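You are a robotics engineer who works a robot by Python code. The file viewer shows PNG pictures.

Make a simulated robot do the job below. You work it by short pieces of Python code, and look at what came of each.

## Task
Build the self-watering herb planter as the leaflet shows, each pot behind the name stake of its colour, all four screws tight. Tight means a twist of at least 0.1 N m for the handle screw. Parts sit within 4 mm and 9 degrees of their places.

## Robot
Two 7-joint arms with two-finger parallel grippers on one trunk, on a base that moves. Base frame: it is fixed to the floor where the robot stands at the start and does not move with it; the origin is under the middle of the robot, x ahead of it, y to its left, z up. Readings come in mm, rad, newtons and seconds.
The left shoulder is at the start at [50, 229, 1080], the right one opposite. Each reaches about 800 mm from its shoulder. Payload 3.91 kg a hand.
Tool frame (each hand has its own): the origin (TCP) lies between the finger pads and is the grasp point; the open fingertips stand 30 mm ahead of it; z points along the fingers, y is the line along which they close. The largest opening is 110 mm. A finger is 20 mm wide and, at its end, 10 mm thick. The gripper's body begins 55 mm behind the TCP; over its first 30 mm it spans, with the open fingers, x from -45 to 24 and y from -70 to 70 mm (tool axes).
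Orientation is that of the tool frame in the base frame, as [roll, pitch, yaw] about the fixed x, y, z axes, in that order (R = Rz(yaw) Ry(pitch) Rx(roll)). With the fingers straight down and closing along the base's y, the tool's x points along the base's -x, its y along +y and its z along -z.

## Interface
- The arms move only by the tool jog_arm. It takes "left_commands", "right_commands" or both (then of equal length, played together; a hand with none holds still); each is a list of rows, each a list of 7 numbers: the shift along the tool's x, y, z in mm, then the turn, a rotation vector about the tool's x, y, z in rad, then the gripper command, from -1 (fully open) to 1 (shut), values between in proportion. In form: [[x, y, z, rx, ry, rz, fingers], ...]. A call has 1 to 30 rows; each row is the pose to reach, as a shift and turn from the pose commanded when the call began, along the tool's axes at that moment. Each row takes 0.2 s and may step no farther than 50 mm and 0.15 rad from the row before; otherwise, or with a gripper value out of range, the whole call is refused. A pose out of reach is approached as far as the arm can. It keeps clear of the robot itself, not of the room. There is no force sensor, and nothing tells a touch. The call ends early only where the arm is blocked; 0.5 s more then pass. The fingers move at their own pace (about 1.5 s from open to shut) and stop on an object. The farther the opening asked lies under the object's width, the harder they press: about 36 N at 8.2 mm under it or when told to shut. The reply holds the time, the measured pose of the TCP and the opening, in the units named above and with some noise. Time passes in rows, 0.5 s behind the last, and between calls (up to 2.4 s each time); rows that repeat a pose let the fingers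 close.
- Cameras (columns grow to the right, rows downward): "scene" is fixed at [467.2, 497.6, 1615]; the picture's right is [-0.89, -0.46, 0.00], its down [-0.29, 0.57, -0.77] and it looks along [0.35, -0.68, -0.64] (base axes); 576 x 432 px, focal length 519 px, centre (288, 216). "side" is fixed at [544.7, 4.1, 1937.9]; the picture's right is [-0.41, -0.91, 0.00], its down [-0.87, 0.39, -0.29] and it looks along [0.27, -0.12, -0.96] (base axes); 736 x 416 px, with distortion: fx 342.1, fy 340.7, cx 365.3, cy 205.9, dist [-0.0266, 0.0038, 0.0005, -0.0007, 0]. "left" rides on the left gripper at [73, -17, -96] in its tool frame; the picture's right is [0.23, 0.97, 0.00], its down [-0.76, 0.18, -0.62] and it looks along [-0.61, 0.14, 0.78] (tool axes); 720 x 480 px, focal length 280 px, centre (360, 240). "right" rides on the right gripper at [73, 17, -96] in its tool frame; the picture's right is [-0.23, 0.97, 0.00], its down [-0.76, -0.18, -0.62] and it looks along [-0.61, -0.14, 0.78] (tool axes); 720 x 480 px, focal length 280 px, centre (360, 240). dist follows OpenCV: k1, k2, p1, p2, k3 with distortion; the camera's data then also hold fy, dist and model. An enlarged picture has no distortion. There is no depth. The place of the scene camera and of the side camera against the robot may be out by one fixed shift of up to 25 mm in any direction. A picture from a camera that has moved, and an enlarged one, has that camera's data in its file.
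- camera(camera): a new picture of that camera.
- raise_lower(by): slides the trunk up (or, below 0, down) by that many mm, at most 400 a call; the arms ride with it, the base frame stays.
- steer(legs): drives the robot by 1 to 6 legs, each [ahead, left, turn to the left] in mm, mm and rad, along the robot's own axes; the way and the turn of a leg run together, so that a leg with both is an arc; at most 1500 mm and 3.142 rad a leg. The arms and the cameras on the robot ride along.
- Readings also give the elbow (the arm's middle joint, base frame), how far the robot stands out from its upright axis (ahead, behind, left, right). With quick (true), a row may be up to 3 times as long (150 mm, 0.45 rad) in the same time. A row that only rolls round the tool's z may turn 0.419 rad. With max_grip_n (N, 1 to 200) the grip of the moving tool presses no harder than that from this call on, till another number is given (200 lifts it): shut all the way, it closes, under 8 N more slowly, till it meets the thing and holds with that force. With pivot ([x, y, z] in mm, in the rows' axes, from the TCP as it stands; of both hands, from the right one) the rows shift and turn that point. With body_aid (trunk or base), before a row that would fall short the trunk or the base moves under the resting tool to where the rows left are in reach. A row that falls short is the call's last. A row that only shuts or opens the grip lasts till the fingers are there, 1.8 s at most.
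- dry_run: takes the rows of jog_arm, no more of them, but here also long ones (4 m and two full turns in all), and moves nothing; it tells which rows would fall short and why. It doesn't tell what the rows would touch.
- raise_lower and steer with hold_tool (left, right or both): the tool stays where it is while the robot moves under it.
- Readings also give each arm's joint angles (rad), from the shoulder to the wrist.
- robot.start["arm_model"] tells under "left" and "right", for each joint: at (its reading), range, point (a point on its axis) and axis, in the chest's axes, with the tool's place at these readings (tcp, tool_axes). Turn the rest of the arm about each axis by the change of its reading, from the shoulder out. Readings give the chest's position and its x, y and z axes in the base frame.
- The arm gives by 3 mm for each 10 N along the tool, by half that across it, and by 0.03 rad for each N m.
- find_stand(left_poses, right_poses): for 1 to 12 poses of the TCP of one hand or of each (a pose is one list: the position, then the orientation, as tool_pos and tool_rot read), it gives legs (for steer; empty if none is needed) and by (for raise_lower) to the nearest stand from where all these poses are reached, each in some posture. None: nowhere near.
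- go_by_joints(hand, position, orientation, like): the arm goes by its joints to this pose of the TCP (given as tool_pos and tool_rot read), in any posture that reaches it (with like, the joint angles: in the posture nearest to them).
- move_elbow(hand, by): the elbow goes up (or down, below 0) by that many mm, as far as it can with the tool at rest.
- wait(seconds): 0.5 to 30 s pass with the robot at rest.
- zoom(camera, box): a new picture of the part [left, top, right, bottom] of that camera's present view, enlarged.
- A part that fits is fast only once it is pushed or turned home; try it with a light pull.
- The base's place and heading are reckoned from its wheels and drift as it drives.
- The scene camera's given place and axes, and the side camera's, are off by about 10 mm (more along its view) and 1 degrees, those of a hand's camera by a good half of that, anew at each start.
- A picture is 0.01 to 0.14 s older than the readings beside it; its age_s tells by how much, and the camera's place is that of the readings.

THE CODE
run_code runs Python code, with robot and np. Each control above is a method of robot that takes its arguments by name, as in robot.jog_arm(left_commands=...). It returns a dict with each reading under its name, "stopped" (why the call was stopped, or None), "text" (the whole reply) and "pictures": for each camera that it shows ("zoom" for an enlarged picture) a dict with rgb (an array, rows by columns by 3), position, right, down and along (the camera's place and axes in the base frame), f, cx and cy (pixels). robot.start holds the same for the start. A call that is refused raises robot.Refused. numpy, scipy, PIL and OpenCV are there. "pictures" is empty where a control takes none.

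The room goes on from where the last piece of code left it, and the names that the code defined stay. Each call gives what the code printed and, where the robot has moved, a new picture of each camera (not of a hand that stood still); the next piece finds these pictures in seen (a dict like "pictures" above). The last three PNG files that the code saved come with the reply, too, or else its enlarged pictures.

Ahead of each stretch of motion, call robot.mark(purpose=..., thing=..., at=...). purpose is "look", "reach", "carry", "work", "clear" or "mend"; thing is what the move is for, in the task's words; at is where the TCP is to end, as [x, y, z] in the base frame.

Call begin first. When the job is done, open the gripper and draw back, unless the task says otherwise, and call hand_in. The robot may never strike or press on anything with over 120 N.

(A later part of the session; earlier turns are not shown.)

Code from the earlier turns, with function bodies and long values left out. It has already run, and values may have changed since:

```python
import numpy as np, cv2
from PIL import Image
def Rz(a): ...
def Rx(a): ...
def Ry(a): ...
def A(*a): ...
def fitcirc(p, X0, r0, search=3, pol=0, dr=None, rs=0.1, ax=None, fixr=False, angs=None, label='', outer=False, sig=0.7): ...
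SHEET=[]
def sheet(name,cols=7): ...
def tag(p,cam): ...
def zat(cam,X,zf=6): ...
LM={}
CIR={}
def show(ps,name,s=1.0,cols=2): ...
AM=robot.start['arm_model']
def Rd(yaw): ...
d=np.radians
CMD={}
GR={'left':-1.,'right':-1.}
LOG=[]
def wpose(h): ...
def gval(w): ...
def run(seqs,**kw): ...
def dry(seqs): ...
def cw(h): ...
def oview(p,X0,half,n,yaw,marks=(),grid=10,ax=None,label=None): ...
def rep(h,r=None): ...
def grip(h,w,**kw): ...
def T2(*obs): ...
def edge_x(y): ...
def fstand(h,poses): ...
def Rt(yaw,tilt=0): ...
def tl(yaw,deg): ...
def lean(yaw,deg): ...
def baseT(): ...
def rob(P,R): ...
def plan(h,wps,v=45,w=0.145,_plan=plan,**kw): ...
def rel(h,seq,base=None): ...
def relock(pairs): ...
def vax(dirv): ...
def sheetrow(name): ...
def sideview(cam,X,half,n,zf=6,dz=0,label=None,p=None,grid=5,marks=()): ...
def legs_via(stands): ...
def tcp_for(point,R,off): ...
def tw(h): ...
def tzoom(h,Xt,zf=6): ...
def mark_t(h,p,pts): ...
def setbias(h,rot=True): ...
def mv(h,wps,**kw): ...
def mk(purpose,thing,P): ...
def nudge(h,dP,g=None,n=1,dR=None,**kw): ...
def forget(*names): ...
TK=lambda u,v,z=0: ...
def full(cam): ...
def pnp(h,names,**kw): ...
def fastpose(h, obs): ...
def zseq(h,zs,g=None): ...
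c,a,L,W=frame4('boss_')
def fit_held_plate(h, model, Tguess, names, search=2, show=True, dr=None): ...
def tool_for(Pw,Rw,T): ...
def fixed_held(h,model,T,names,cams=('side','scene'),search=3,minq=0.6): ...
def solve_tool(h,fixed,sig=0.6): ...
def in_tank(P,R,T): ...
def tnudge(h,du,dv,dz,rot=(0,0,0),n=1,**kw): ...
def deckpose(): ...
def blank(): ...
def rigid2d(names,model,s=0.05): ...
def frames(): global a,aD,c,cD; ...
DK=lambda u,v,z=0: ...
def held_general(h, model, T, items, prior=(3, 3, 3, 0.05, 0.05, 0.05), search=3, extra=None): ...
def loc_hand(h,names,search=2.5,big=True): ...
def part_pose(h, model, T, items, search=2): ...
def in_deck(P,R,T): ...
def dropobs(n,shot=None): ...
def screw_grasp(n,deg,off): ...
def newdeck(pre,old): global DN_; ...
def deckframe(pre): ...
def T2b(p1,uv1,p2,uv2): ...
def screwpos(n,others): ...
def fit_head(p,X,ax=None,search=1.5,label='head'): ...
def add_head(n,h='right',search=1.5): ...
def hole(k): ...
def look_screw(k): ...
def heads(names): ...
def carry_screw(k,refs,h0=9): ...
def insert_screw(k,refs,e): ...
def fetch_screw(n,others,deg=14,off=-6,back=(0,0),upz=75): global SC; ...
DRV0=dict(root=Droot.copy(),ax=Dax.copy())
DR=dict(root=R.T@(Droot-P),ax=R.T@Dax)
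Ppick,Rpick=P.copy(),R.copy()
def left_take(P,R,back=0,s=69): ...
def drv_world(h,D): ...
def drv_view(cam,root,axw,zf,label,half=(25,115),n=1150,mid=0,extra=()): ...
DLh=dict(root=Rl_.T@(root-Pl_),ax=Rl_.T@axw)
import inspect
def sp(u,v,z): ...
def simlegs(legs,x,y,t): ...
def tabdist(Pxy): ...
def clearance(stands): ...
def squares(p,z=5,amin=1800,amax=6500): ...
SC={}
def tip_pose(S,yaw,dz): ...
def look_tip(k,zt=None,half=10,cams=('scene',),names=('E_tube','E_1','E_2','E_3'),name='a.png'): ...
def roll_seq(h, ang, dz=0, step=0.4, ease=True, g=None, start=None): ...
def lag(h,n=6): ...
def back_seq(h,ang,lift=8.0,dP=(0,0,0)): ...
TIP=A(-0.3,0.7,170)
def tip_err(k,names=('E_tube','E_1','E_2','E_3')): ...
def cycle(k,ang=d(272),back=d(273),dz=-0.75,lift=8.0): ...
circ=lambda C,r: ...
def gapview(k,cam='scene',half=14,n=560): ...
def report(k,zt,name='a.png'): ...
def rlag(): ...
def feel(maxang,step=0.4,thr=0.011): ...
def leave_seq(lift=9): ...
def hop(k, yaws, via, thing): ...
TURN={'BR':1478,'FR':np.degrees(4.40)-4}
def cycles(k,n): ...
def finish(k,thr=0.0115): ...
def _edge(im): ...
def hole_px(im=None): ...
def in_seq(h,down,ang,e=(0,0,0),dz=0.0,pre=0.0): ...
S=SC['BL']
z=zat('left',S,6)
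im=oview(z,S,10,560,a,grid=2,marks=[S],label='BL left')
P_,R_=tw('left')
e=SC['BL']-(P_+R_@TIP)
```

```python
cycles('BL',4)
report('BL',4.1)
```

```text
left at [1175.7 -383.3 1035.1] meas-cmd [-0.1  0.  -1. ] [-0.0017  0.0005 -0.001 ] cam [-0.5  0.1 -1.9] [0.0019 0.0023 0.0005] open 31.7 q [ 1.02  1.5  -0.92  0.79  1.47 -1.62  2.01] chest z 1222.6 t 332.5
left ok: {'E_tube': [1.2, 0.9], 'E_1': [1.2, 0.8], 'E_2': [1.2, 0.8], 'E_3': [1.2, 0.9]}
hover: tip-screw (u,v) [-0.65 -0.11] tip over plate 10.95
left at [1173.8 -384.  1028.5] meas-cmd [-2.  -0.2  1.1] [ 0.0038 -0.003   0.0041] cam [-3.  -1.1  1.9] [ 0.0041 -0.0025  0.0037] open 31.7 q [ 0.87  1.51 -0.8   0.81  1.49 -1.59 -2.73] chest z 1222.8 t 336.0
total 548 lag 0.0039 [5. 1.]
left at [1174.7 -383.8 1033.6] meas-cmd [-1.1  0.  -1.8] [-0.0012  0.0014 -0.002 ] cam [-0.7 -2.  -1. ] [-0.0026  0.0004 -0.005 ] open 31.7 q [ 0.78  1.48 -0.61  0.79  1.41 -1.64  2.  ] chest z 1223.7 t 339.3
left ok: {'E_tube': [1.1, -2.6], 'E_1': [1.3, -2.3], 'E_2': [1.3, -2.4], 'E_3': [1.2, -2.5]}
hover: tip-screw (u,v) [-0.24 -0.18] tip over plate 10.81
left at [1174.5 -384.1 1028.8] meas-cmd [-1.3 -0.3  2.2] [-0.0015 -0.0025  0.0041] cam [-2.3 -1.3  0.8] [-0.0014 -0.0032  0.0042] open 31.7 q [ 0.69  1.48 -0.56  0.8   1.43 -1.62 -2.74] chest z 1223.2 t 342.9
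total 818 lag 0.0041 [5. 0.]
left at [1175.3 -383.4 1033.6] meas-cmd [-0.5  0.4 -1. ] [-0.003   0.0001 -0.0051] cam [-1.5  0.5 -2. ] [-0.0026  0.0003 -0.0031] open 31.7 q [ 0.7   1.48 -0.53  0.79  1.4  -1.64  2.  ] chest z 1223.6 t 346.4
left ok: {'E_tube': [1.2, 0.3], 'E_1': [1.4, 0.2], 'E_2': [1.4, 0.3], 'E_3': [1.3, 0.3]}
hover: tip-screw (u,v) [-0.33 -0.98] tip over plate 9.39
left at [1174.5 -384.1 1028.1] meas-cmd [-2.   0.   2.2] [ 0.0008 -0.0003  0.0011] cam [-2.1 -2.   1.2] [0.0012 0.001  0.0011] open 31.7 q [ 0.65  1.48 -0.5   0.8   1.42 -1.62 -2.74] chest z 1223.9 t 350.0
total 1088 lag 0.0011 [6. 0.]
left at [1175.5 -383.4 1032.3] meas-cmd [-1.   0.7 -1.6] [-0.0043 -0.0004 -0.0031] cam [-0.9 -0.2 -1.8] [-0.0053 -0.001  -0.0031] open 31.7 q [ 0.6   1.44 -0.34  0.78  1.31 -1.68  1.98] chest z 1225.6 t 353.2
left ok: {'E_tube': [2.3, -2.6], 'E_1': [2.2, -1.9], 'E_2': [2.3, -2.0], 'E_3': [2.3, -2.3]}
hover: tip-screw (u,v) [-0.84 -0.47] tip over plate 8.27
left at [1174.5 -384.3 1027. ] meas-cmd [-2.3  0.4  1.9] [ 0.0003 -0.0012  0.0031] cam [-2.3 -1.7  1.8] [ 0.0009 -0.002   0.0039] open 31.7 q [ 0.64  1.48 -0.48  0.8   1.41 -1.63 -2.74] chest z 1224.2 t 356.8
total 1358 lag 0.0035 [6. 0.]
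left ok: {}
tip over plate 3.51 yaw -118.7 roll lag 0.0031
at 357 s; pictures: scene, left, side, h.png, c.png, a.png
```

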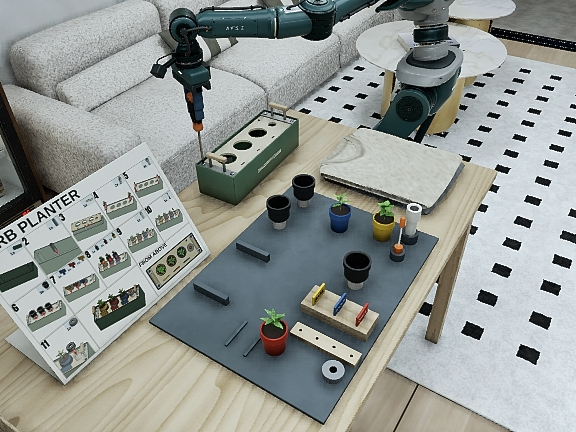

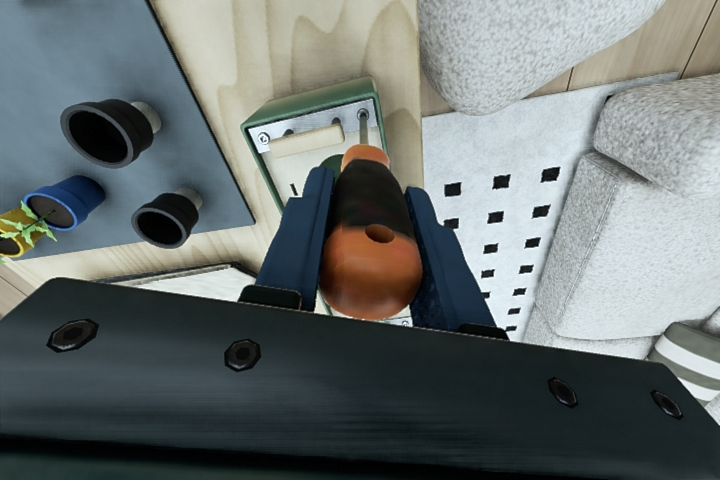

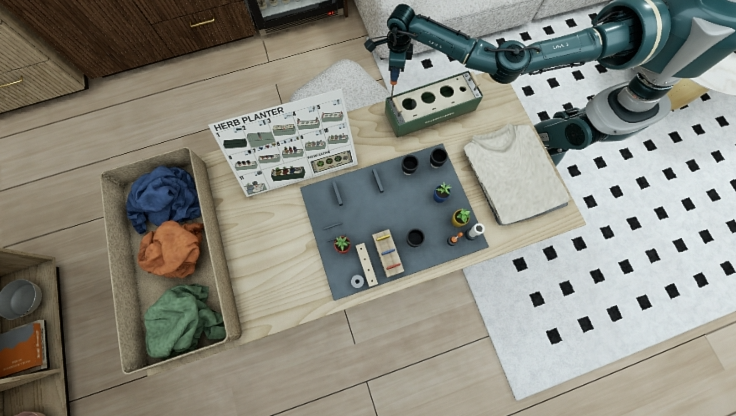

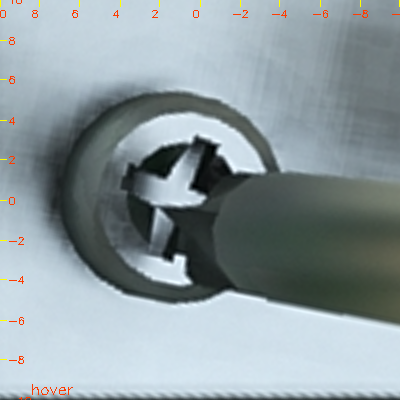

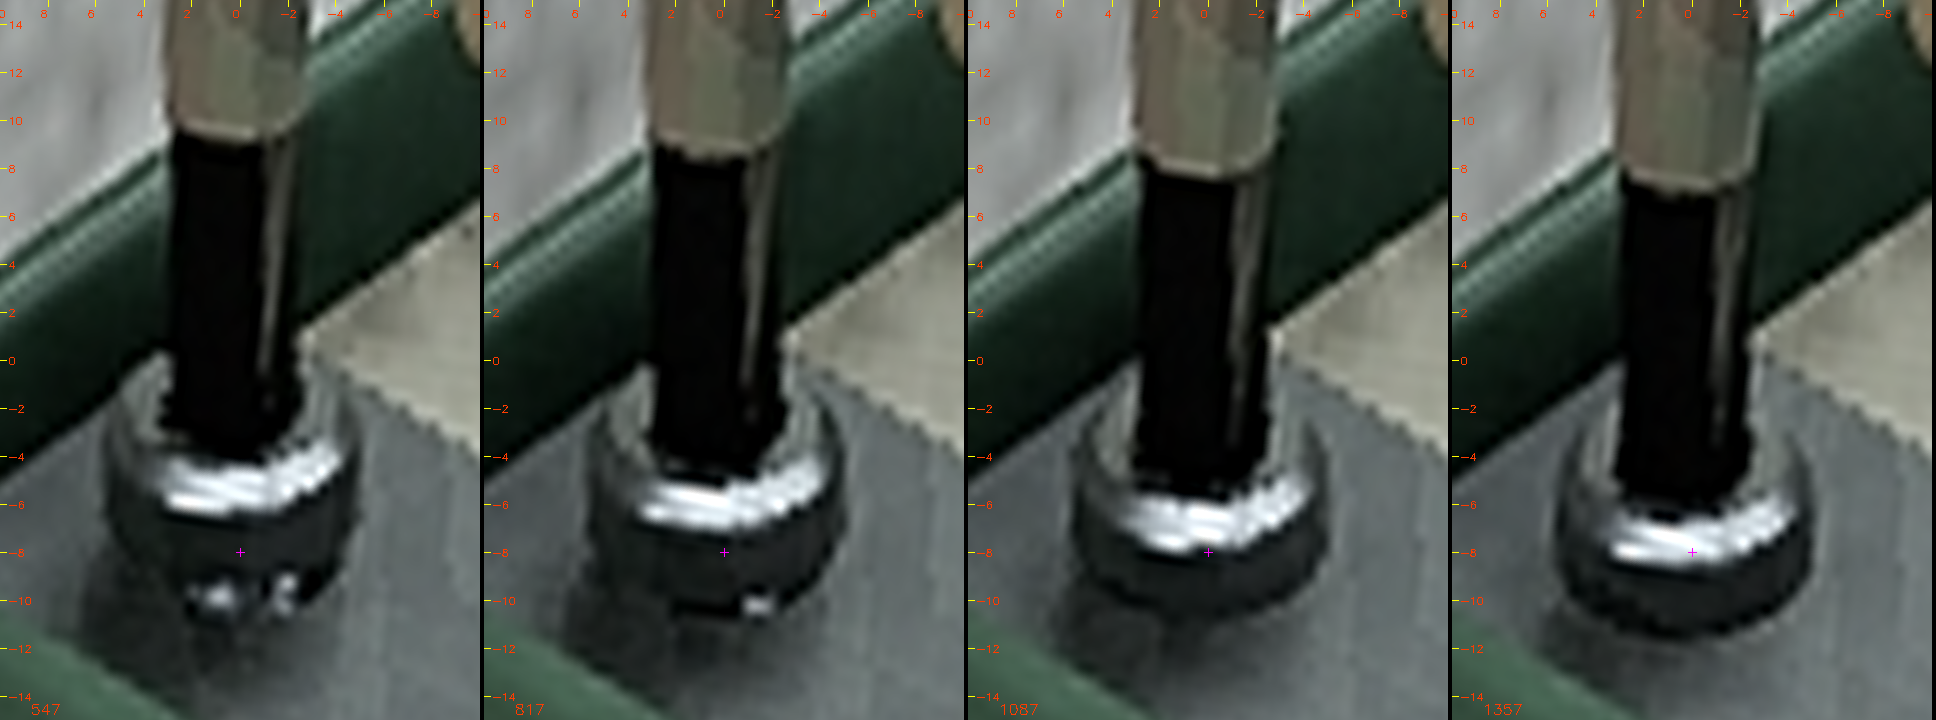

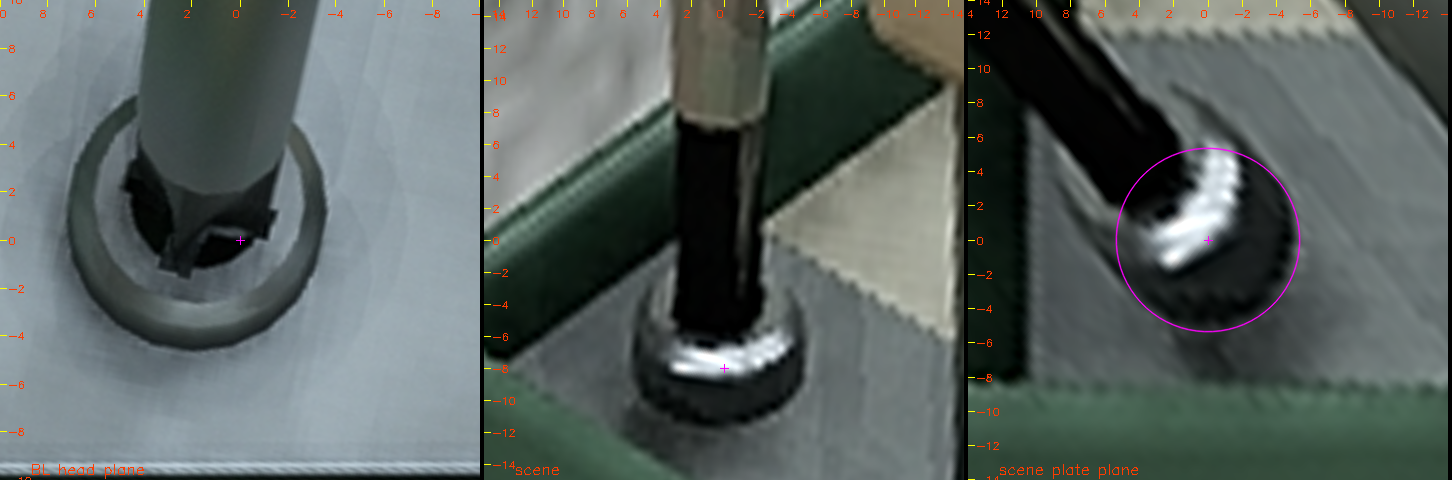

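```python
finish('BL',thr=0.0135)
report('BL',4.0)
```

```text
left at [1176.4 -384.8 1030.4] meas-cmd [-0.4 -0.1 -2.7] [-0.0008  0.0046 -0.003 ] cam [-1.2  0.6 -2. ] [-0.001   0.0041 -0.0035] open 31.7 q [ 0.59  1.44 -0.34  0.79  1.32 -1.67  1.99] chest z 1224.3 t 360.0
left ok: {'E_tube': [1.2, -0.6], 'E_1': [1.0, 0.2], 'E_2': [1.1, -0.0], 'E_3': [1.2, -0.3]}
hover: tip-screw (u,v) [ 0.36 -0.16] tip over plate 6.89
left at [1174.2 -384.8 1025.7] meas-cmd [-2.6 -0.1  0.8] [0.     0.0056 0.0031] cam [-1.7 -1.3  0.7] [-0.0005  0.0053  0.0015] open 31.7 q [ 0.58  1.44 -0.36  0.79  1.33 -1.66  0.79] chest z 1224.3 t 362.1
total 1425.0 lag 0.0022768555234682834
left at [1174.2 -384.3 1025.7] meas-cmd [-2.6  0.4  0.8] [-0.0037  0.0041  0.0011] cam [-0.1 -1.   1. ] [-0.0027  0.0032  0.0047] open 31.7 q [ 0.59  1.44 -0.36  0.78  1.32 -1.66  0.49] chest z 1224.3 t 362.6
  turned 17 lag 0.0029 twist deg 0.0 axial px 1.0
left at [1174.3 -384.8 1025.7] meas-cmd [-2.5 -0.1  0.9] [-0.0002  0.0053  0.0101] cam [-1.  -0.8  1.3] [0.0012 0.0065 0.009 ] open 31.7 q [ 0.58  1.44 -0.36  0.79  1.33 -1.66  0.2 ] chest z 1224.3 t 363.5
  turned 34 lag 0.0095 twist deg 0.0 axial px 1.0
left at [1174.4 -384.5 1025.7] meas-cmd [-2.4  0.2  0.9] [0.0007 0.0088 0.0241] cam [-1.   0.5  1.9] [0.0009 0.0078 0.0205] open 31.3 q [ 0.59  1.44 -0.36  0.78  1.33 -1.66 -0.09] chest z 1224.3 t 364.0
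  turned 52 lag 0.0223 twist deg 0.0 axial px 1.0
total 1476.566201561774 True
left ok: {}
tip over plate 3.25 yaw 33.6 roll lag 0.024
at 364 s; pictures: scene, left, side, h.png, a.png
```

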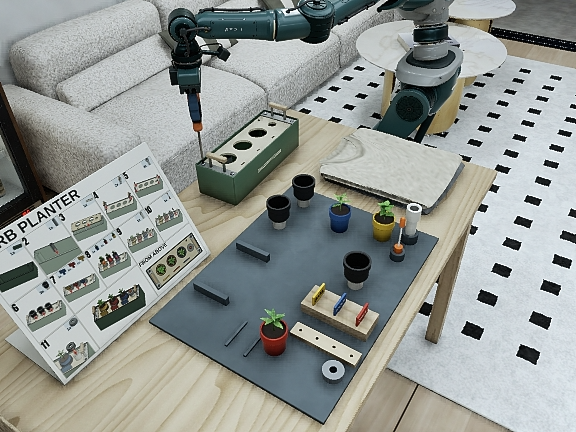

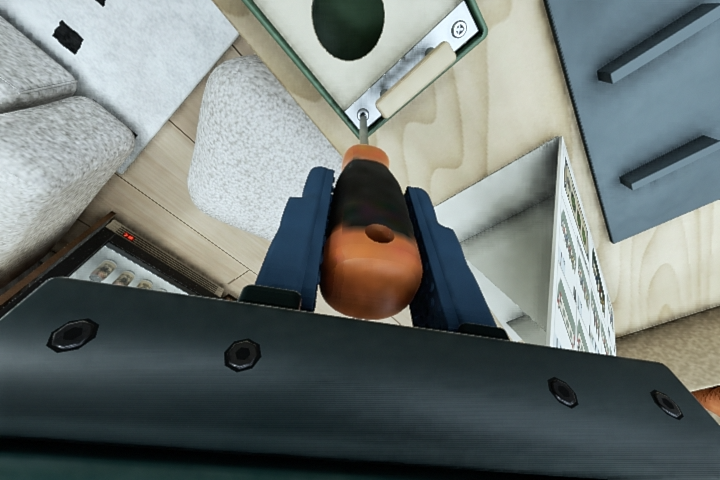

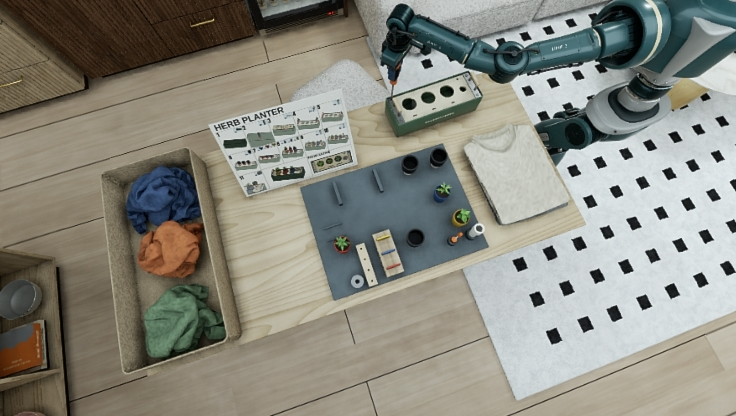

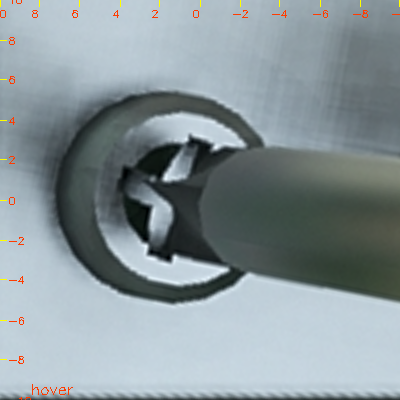

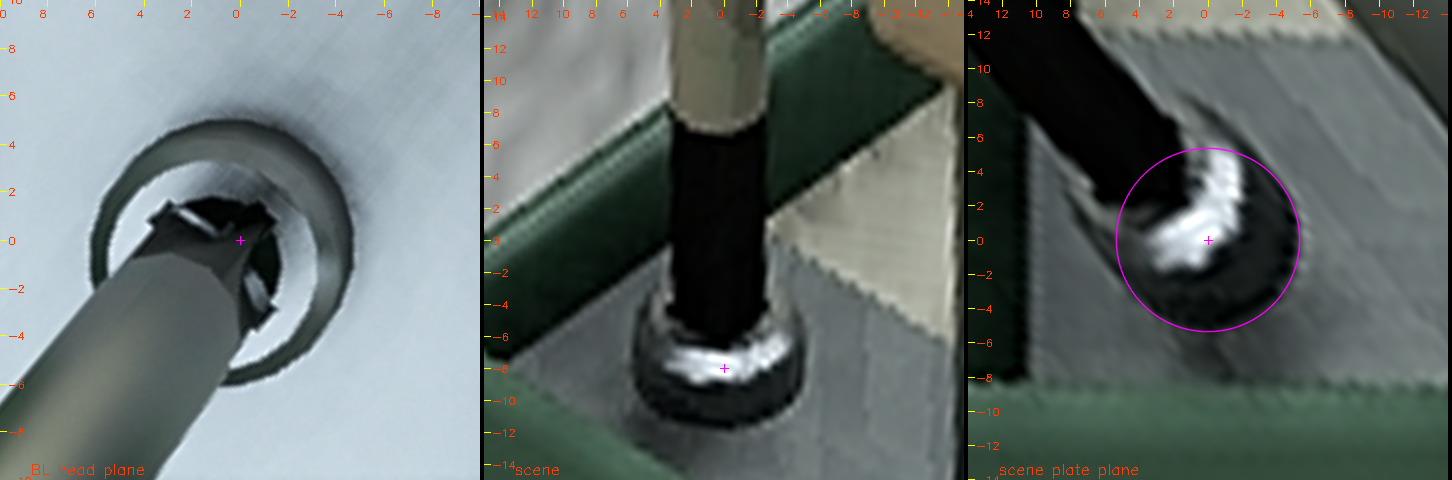

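```python
TURN_done=dict(TURN)
zz=[tag(robot.zoom(camera='scene',box=b)['pictures']['zoom'],'scene') for b in ([0,280,96,352],[50,240,146,312],[80,270,176,342],[30,325,126,397],[125,225,221,297],[110,190,206,262])]
show(zz,'a.png',cols=3)
zz=[tag(robot.zoom(camera='scene',box=b)['pictures']['zoom'],'scene') for b in ([245,162,341,234],[345,195,441,267],[310,240,406,312],[295,272,391,344],[225,295,321,367],[285,330,381,402])]
show(zz,'b.png',cols=3)
```

```text
at 364 s; pictures: a.png, b.png
```

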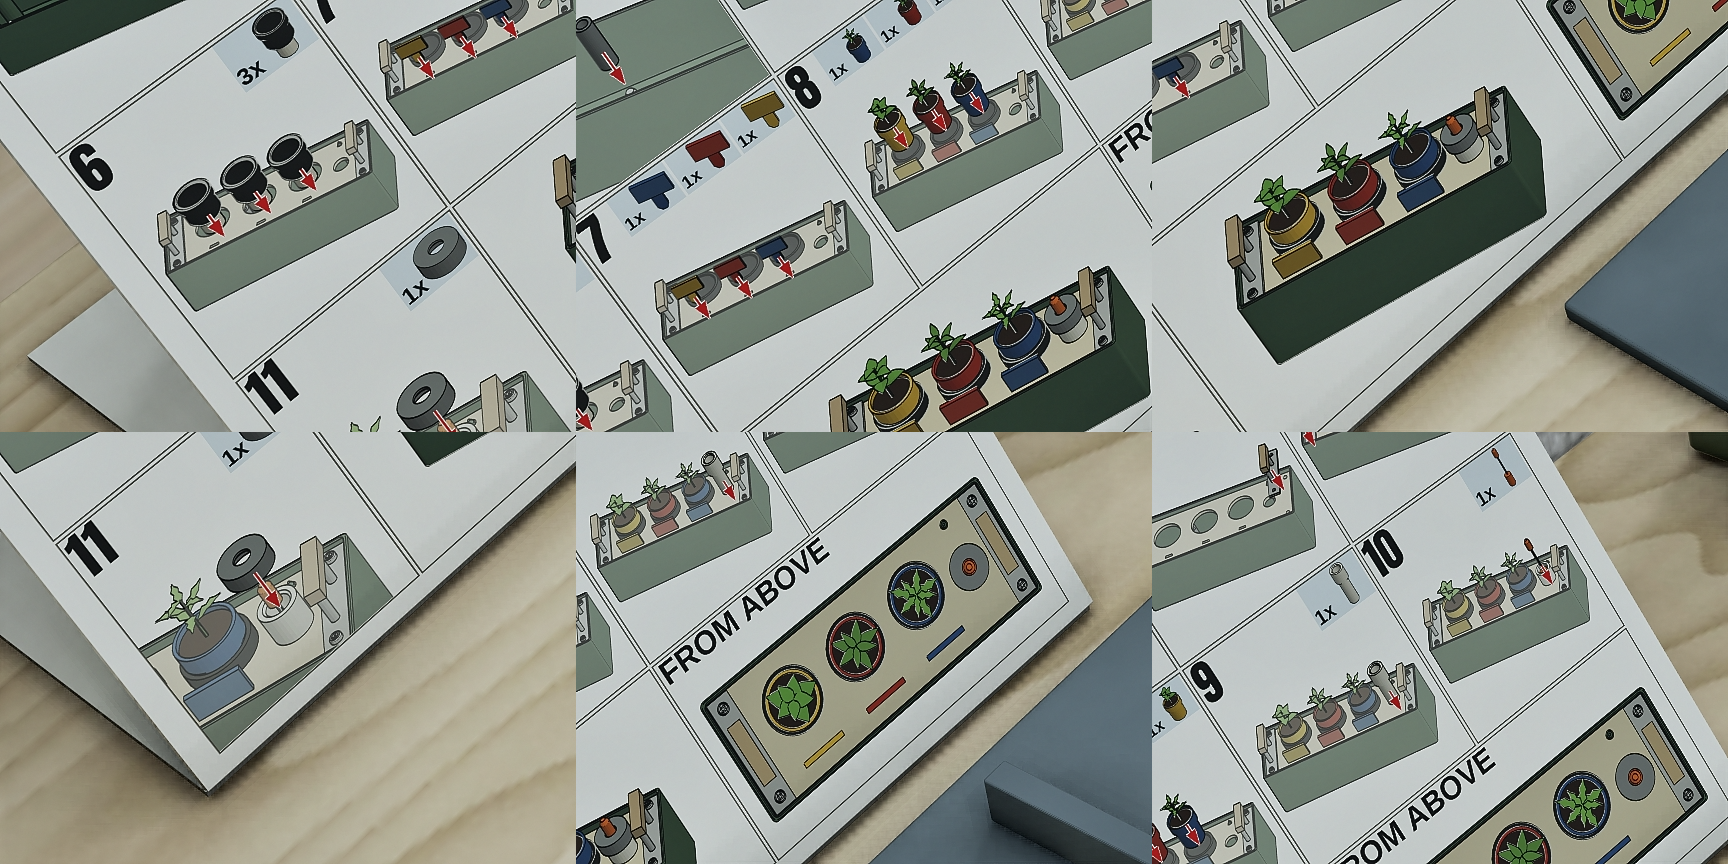

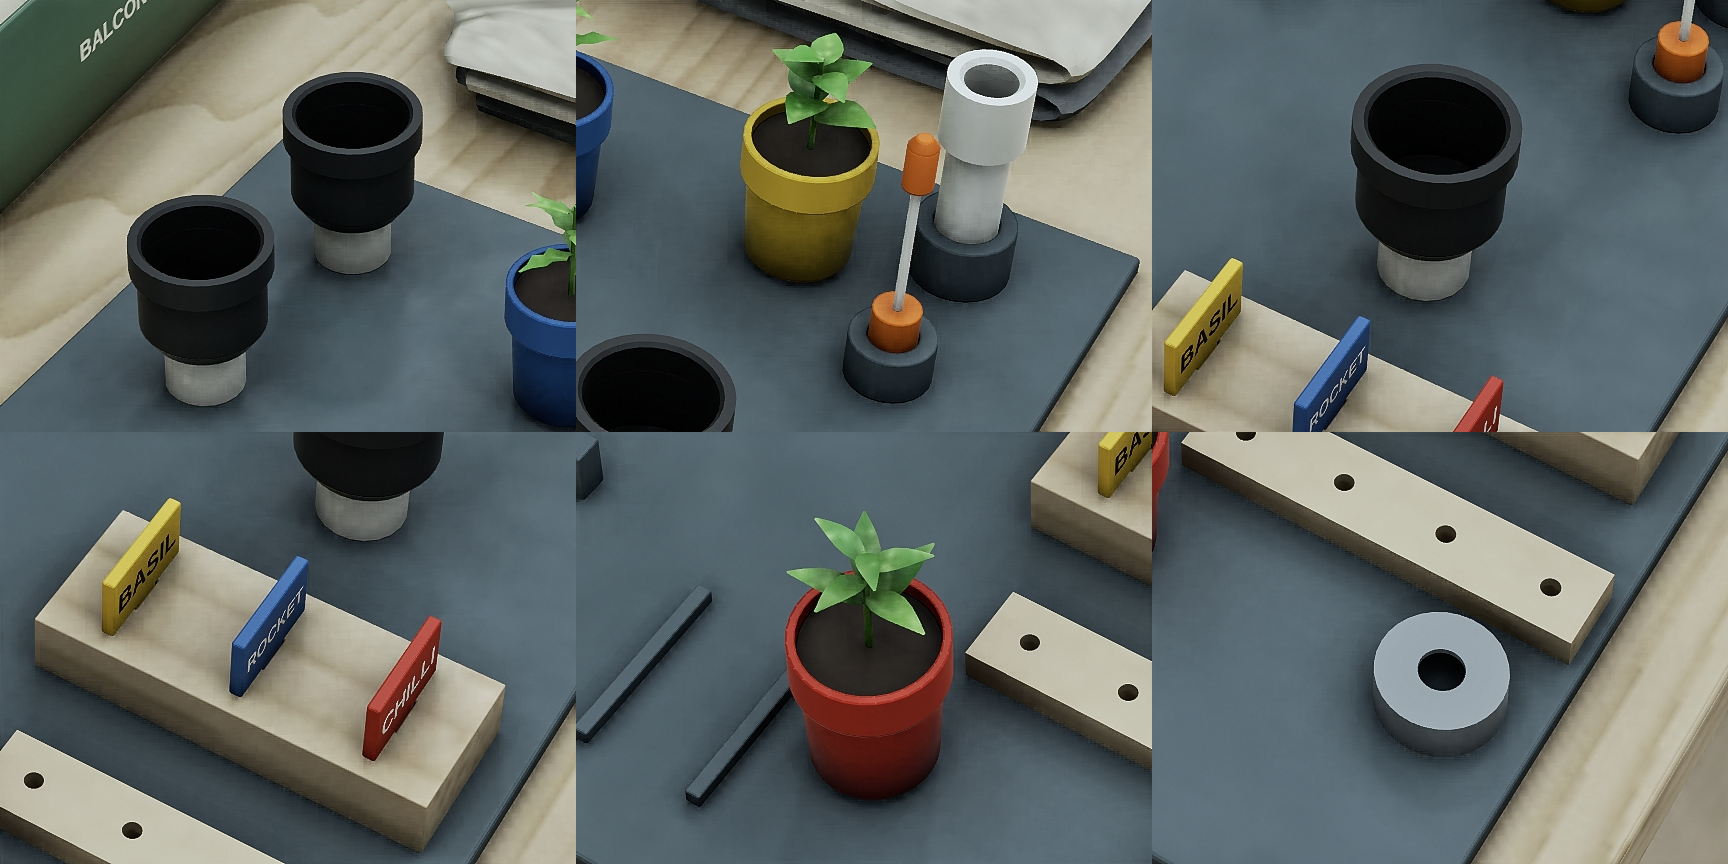

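```python
print({n:(np.round(LM[n],1).tolist() if n in LM else None,CIR.get(n)) for n in ('cupA','cupB','cupC','m_cupA','m_cupB','m_cupC','potR','potB','potY','tube','cap')})
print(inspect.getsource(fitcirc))
full('scene'); full('side'); full('left')
for n,X in (('cupA',A(923,-340,846)),('cupB',A(906,-445,846)),('cupC',A(682,-237,846))):
    for cam in ('scene','side'):
        z=zat(cam,X,6); oview(z,X,40,400,0,grid=10,marks=[X,circ(X,28.5)],label=n+cam)
sheet('a.png',4)
```

```text
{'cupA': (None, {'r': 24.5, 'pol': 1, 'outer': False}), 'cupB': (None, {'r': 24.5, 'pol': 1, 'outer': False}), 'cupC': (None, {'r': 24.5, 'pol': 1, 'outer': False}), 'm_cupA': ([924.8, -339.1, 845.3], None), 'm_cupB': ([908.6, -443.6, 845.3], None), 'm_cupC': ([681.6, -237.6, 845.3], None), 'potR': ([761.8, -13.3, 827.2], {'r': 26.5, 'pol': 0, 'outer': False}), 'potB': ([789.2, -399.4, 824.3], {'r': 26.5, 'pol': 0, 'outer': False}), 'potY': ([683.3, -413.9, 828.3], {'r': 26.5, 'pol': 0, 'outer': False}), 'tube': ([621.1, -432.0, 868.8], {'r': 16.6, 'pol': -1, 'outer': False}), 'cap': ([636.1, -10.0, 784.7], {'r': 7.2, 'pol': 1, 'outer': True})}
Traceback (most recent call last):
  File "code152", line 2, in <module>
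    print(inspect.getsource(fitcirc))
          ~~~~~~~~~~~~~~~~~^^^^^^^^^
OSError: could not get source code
at 364 s; pictures: none, as the robot has not moved
```

```python
full('scene'); full('side'); full('left')
for n,X in (('cupA',A(923,-340,846)),('cupB',A(906,-445,846)),('cupC',A(682,-237,846))):
    for cam in ('scene','side'):
        z=zat(cam,X,6); oview(z,X,40,400,0,grid=10,marks=[X,circ(X,28.5)],label=n+cam)
sheet('a.png',4)
for n,X,hh in (('cupC',A(682,-237,808),(50,40)),('potR',A(762,-13,815),(60,40)),('tube',A(621,-432,820),(60,40))):
    sideview('scene',X,hh,520,zf=6,label=n,grid=5)
sheetrow('b.png')
```

```text
at 364 s; pictures: a.png, b.png
```

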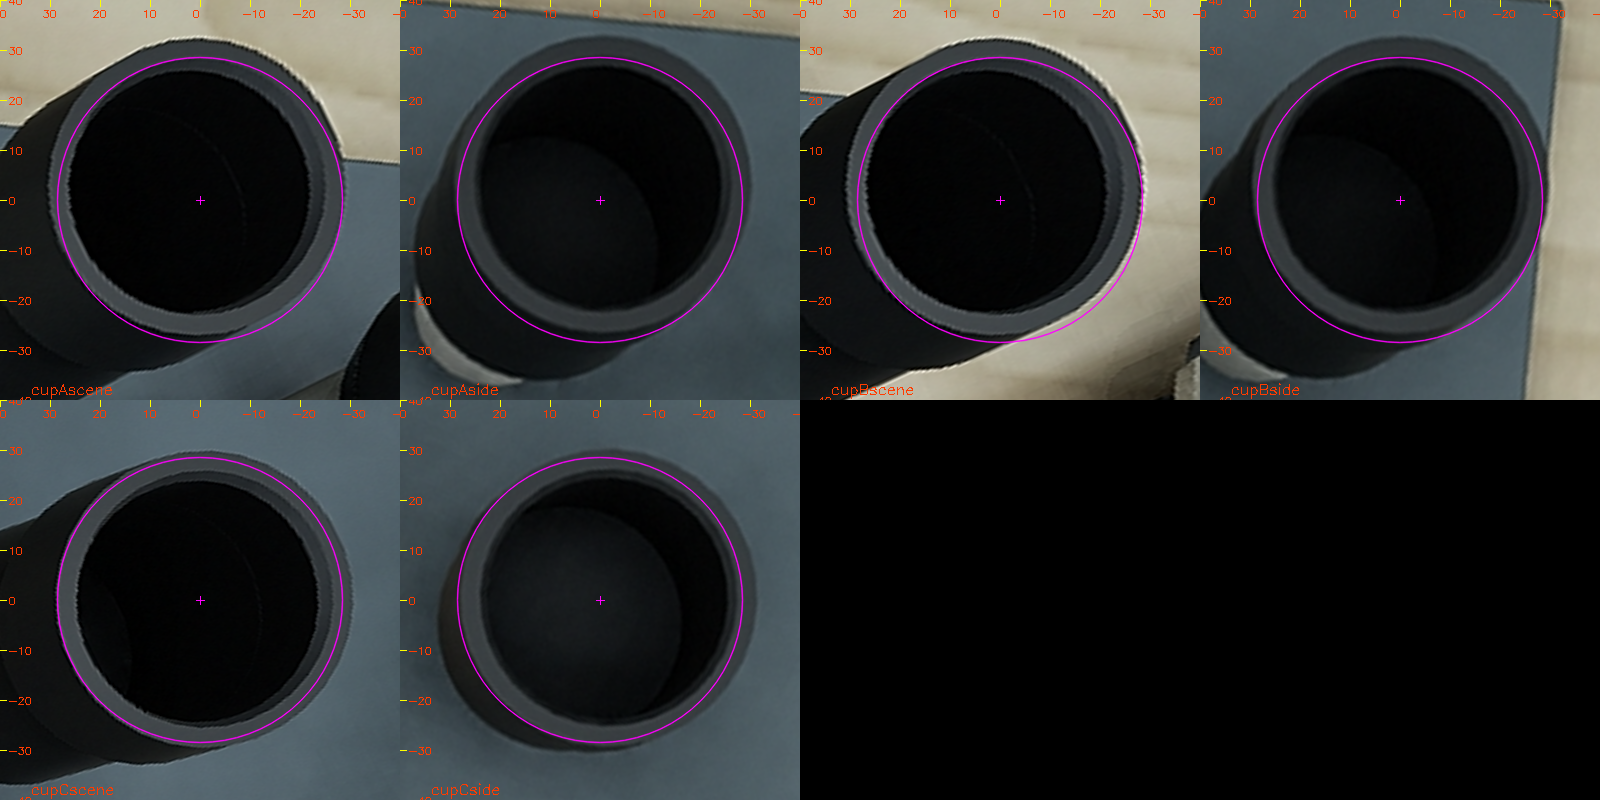

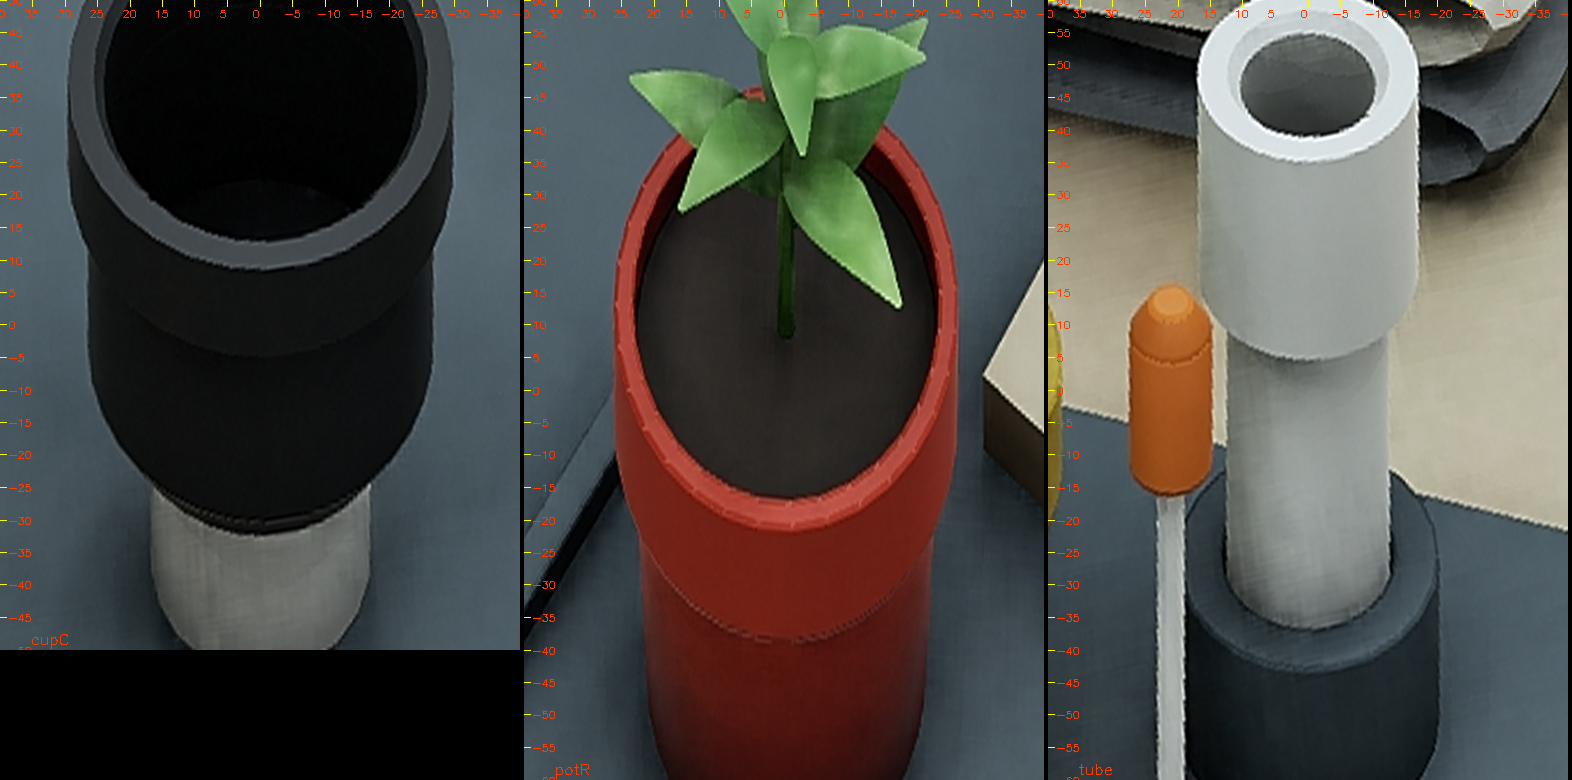

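```python
for l in LOG:
    if 80<=l['shot']<=90 and 'left_tool_pos' in l:
        bx,by,bt=l['robot x, y, heading']; Rb=Rz(bt)
        out=[]
        for h in ('left','right'):
            P=Rb.T@(np.array(l[h+'_tool_pos'])-A(bx,by,0)); e=l[h+'_tool_rot']; R=Rb.T@Rz(e[2])@Ry(e[1])@Rx(e[0])
            out.append((np.round(P),np.round(R[:,2],2),np.round(R[:,0],2),l[h+'_opening'],np.round(l[h+'_joint angles'],2)))
        print(l['shot'],l['chest position'][2]); print('  L',*out[0]); print('  R',*out[1])
print(DR,DLh,np.round(Ppick,1),np.round(Rpick,3),DRV0)
print(np.linalg.norm(np.array(AM['left']['point'][3])-AM['left']['point'][1]),np.linalg.norm(np.array(AM['left']['point'][5])-AM['left']['point'][3]))
print(np.round(AM['left']['point'],0),AM['left']['tcp'])
blank()
```

```text
80 1071.0
  L [ 231.  395. 1011.] [-0.  0. -1.] [-0.98  0.17  0.  ] 59.6 [ 1.78  1.79 -1.22  2.33  1.95 -2.01  0.44]
  R [ -66. -771.  891.] [ 0.01 -0.17 -0.98] [ 0.08 -0.98  0.17] 9.6 [ 1.78  2.4  -1.46  1.24 -1.86  1.59  0.29]
81 1071.0
  L [ 231.  395. 1011.] [-0.  0. -1.] [-0.98  0.17  0.  ] 59.6 [ 1.78  1.79 -1.22  2.33  1.95 -2.01  0.44]
  R [ -66. -771.  891.] [ 0.01 -0.17 -0.98] [ 0.08 -0.98  0.17] 17.6 [ 1.78  2.4  -1.46  1.24 -1.86  1.59  0.29]
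82 1070.9
  L [ 231.  395. 1011.] [ 0.  0. -1.] [-0.98  0.18  0.  ] 59.6 [ 1.8   1.79 -1.22  2.33  1.95 -2.01  0.44]
  R [ 512. -445.  857.] [ 0.34  0.01 -0.94] [0.94 0.03 0.34] 41.8 [ 1.56  1.29 -1.67  1.62 -1.69  1.13  0.33]
83 1070.9
  L [ 231.  395. 1011.] [ 0.  0. -1.] [-0.98  0.17  0.  ] 59.6 [ 1.79  1.79 -1.22  2.33  1.95 -2.01  0.44]
  R [ 532. -445.  804.] [ 0.34  0.01 -0.94] [0.94 0.03 0.34] 41.8 [ 1.45  1.2  -1.69  1.48 -1.7   1.    0.31]
84 1070.9
  L [ 231.  395. 1011.] [ 0.  0. -1.] [-0.98  0.17  0.  ] 59.6 [ 1.79  1.79 -1.22  2.33  1.95 -2.01  0.44]
  R [ 533. -445.  804.] [ 0.34  0.01 -0.94] [0.94 0.03 0.34] 26.6 [ 1.45  1.2  -1.69  1.49 -1.7   1.    0.31]
85 1073.1
  L [ 418.   68. 1053.] [-0.01 -0.87 -0.5 ] [ 0.    0.5  -0.87] 51.8 [ 1.51  0.94 -1.25  1.95  2.24 -0.96 -0.68]
  R [ 417.  -66. 1000.] [-0.    0.73 -0.69] [0.   0.69 0.73] 26.3 [ 1.57  0.88 -1.38  1.97 -1.09  1.03 -0.56]
86 1070.5
  L [ 419.   -3. 1009.] [-0.   -0.87 -0.5 ] [ 0.    0.5  -0.87] 51.8 [ 1.51  0.76 -1.38  1.95  2.08 -0.78 -0.57]
  R [ 417.  -66. 1000.] [-0.    0.73 -0.69] [0.   0.69 0.73] 26.3 [ 1.6   0.89 -1.41  1.97 -1.07  1.02 -0.56]
87 1070.5
  L [ 418.   -3. 1011.] [-0.01 -0.87 -0.5 ] [ 0.    0.5  -0.87] 33.1 [ 1.51  0.76 -1.38  1.95  2.08 -0.78 -0.57]
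  R [ 418.  -67. 1000.] [ 0.    0.73 -0.69] [0.   0.69 0.73] 26.3 [ 1.61  0.89 -1.41  1.97 -1.08  1.02 -0.56]
88 1070.5
  L [ 418.   -4. 1011.] [-0.   -0.87 -0.5 ] [ 0.    0.5  -0.87] 33.1 [ 1.51  0.76 -1.38  1.95  2.08 -0.78 -0.57]
  R [ 417.  -66. 1000.] [ 0.    0.73 -0.69] [0.   0.69 0.73] 45.4 [ 1.61  0.89 -1.41  1.97 -1.08  1.01 -0.56]
89 1068.7
  L [ 400.  197. 1033.] [-0.  0. -1.] [-0.  1.  0.] 33.1 [ 2.    0.86 -1.6   1.92  1.94 -1.76 -0.48]
  R [ 331. -319. 1020.] [-0.    0.18 -0.98] [-0.    0.98  0.18] 45.4 [ 1.83  1.4  -1.35  2.12 -1.14  1.82 -0.76]
90 1219.6
  L [ 401.  197. 1181.] [ 0.  0. -1.] [-0.  1.  0.] 33.1 [ 2.    0.86 -1.6   1.92  1.94 -1.75 -0.48]
  R [ 331. -320. 1169.] [-0.    0.18 -0.98] [-0.    0.98  0.18] 45.4 [ 1.84  1.41 -1.37  2.12 -1.14  1.82 -0.76]
{'root': array([-16.3672,  -0.3067,  18.2206]), 'ax': array([0.9575, 0.0009, 0.2883])} {'root': array([-0.3658, -0.1516, 68.5468]), 'ax': array([ 0.0011,  0.0007, -1.    ])} [819.8 -50.  803.3] [[ 0.097  0.995  0.037]
 [ 0.935 -0.104  0.34 ]
 [ 0.342  0.001 -0.94 ]] {'root': array([818.5854, -59.1207, 780.6   ]), 'ax': array([0.1047, 0.9929, 0.0566])}
310.60230198760604 300.63654135849816
[[ 50. 165.   0.]
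 [ 50. 229.   0.]
 [137. 262.   5.]
 [345. 323.  25.]
 [399. 251.  66.]
 [474.  82. 152.]
 [474.  82.  97.]] [473.5, 82.3, -38.4]
at 364 s; pictures: z.png
```

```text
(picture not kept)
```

```python
Q=Rx(d(30)); Rr0=Q@lean(-90,16.8); G0=A(420,-50,1137)
Pr0=G0-Rr0@(DR['root']+16*DR['ax'])
PrW,RrW=rob(Pr0,Rr0); PlW,RlW=left_take(PrW,RrW); PlB,_=left_take(PrW,RrW,back=90)
print(np.round(Pr0),np.round(Rr0,2)); print(np.round(PlW),np.round(RlW,2))
s0=leave_seq(); old=CMD['left']; CMD['left']=s0[-1][:2]
Pc,Rc=cw('left')
sl=plan('left',[(Pc+A(0,-8,70),Rd(d(20))),(A(1190,-700,1170),Rd(d(-45))),(PlB,RlW),(PlW,RlW)],vend=(10,10)); CMD['left']=old
sl=s0+sl
sr=plan('right',[(PrW-RrW[:,2]*65,RrW,gval(50))])
print(len(sl),len(sr))
sr=[(CMD['right'][0],CMD['right'][1],GR['right'])]*(len(sl)-len(sr)-4)+sr; sr+= [sr[-1]]*4
dry({'left':sl,'right':sr})
blank()
```

```text
[ 420.  -66. 1153.] [[-0.    1.   -0.  ]
 [ 0.68  0.    0.73]
 [ 0.73  0.   -0.68]]
[ 1248. -1146.  1163.] [[ 0.03  1.   -0.05]
 [ 0.5  -0.06 -0.86]
 [-0.87 -0.   -0.5 ]]
26 7
dry: every row is in reach
at 364 s; pictures: scene, side, z.png
```

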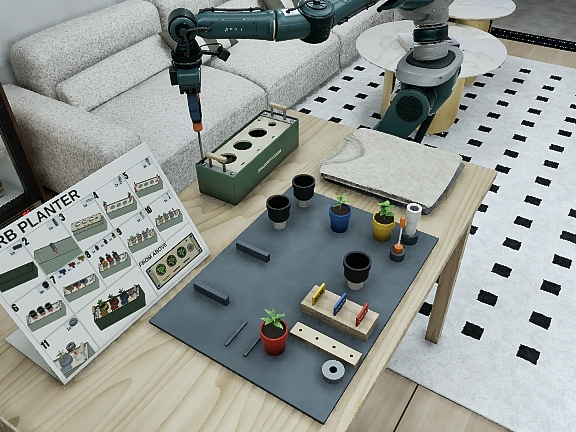

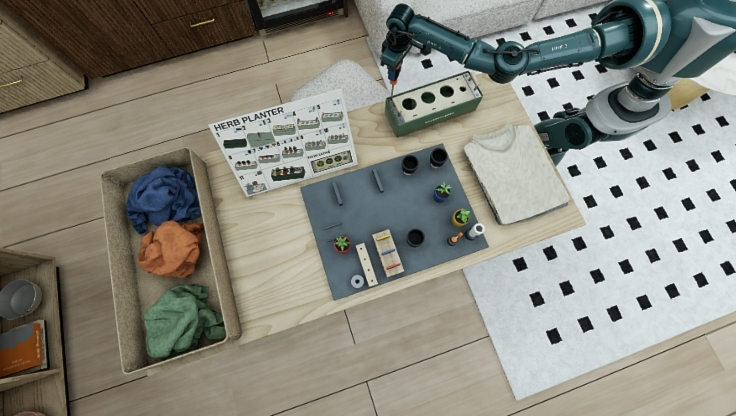

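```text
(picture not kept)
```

```python
def segd(a0,a1,p):
    t=np.clip((p-a0)@(a1-a0)/((a1-a0)@(a1-a0)),0,1); return np.linalg.norm(a0+t*(a1-a0)-p)
dm=[min(segd(Pl_,Pl_+Rl_@TIP,Pr_+Rr_@A(0,y_,z_)) for y_ in(-30,0,30) for z_ in (30,0,-55)) for (Pl_,Rl_,_),(Pr_,Rr_,_) in zip(sl,sr)]
print(np.round(dm))
if min(dm)>40:
    mk('carry','screwdriver to the right hand',PlW)
    run({'left':sl,'right':sr})
    pr=full('right')
    Pl_,Rl_=wpose('left'); Pr_,Rr_=wpose('right')
    root=Rr_.T@(Pl_+Rl_@A(-0.3,0.3,68.5)-Pr_); axr=Rr_.T@-Rl_[:,2]; print(np.round(root,1),np.round(axr,3))
    mark_t('right',pr,[('root',root),('tip',root-101.5*axr),('g',root+16*axr)]); sheetrow('a.png')
```

```text
[1069. 1069. 1066. 1061. 1043. 1008.  970.  932.  894.  857.  819.  781.  742.  695.  639.  567.  479.  382.  285.  194.  119.   68.   56.   56.   56.   56.]
left at [ 1248.9 -1145.5  1160.6] meas-cmd [ 0.9  0.1 -2.8] [-0.0018  0.0005  0.0006] cam [-0.1 -1.9 -0.6] [-0.0019 -0.      0.0001] open 31.3 q [ 1.08  0.6  -0.86  1.95  1.73 -1.11 -0.42] chest z 1226.8 t 370.2
right at [ 1242.9 -1252.3  1198.9] meas-cmd [1.3 2.3 1.2] [0.003  0.0003 0.0026] cam [-0.6  3.   0.5] [0.003 0.002 0.004] open 50.4 q [ 1.57  0.97 -1.24  1.92 -0.99  1.2  -0.62] chest z 1226.8 t 370.2
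[-20.4  -0.1  84. ] [0.956 0.003 0.293]
at 370 s; pictures: scene, right, left, side, a.png
```

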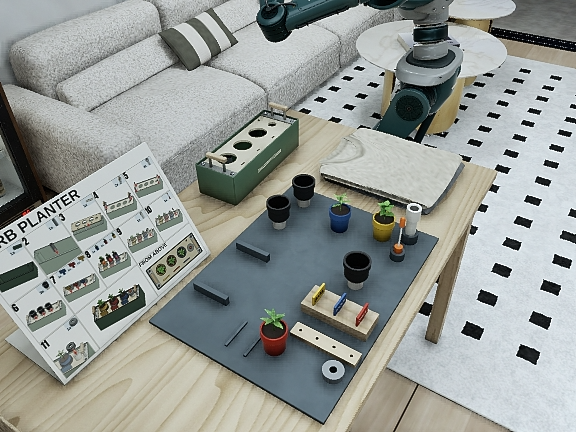

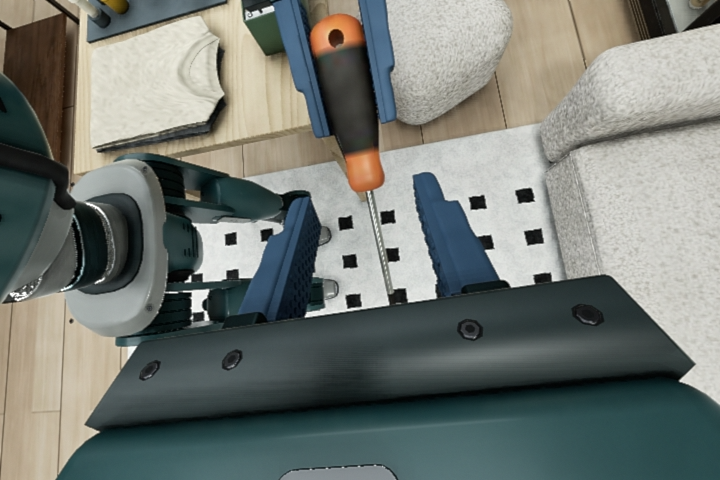

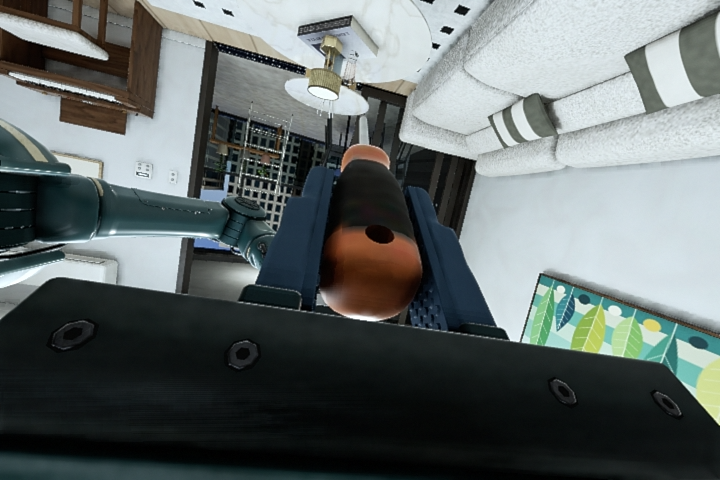

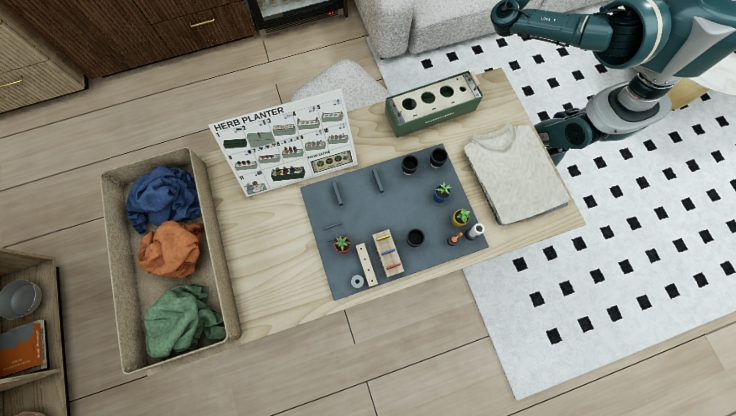

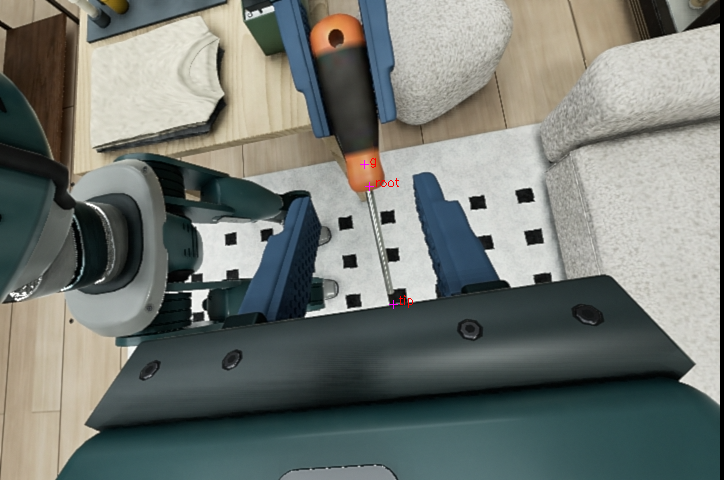

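```python
Pc,Rc=cw('right'); dt=root-DR['root']; print(dt)
Pg=Pc+Rc@A(dt[0]*0.7,dt[1],dt[2])
mk('reach','screwdriver',Pg)
s=plan('right',[(Pg,Rc,gval(44))],vend=(10,8)); s+=[(s[-1][0],s[-1][1],1.0)]
run({'right':s})
pr=full('right'); Pl_,Rl_=wpose('left'); Pr_,Rr_=wpose('right')
root=Rr_.T@(Pl_+Rl_@A(-0.3,0.3,68.5)-Pr_); axr=Rr_.T@-Rl_[:,2]; print(np.round(root,1),np.round(axr,3))
mark_t('right',pr,[('root',root),('tip',root-101.5*axr),('g',root+16*axr)]); sheetrow('a.png')
```

```text
[-4.0649  0.2316 65.7754]
right at [ 1246.8 -1207.4  1150.3] meas-cmd [ 2.2  1.2 -0.3] [0.0032 0.0058 0.0085] cam [-2.3  1.6  0.2] [0.0037 0.0078 0.0084] open 25.3 q [ 1.5   0.88 -1.3   1.96 -1.12  1.07 -0.56] chest z 1226.8 t 372.2
[-16.2  -0.7  17.6] [ 0.956 -0.003  0.292]
at 372 s; pictures: scene, right, side, a.png
```

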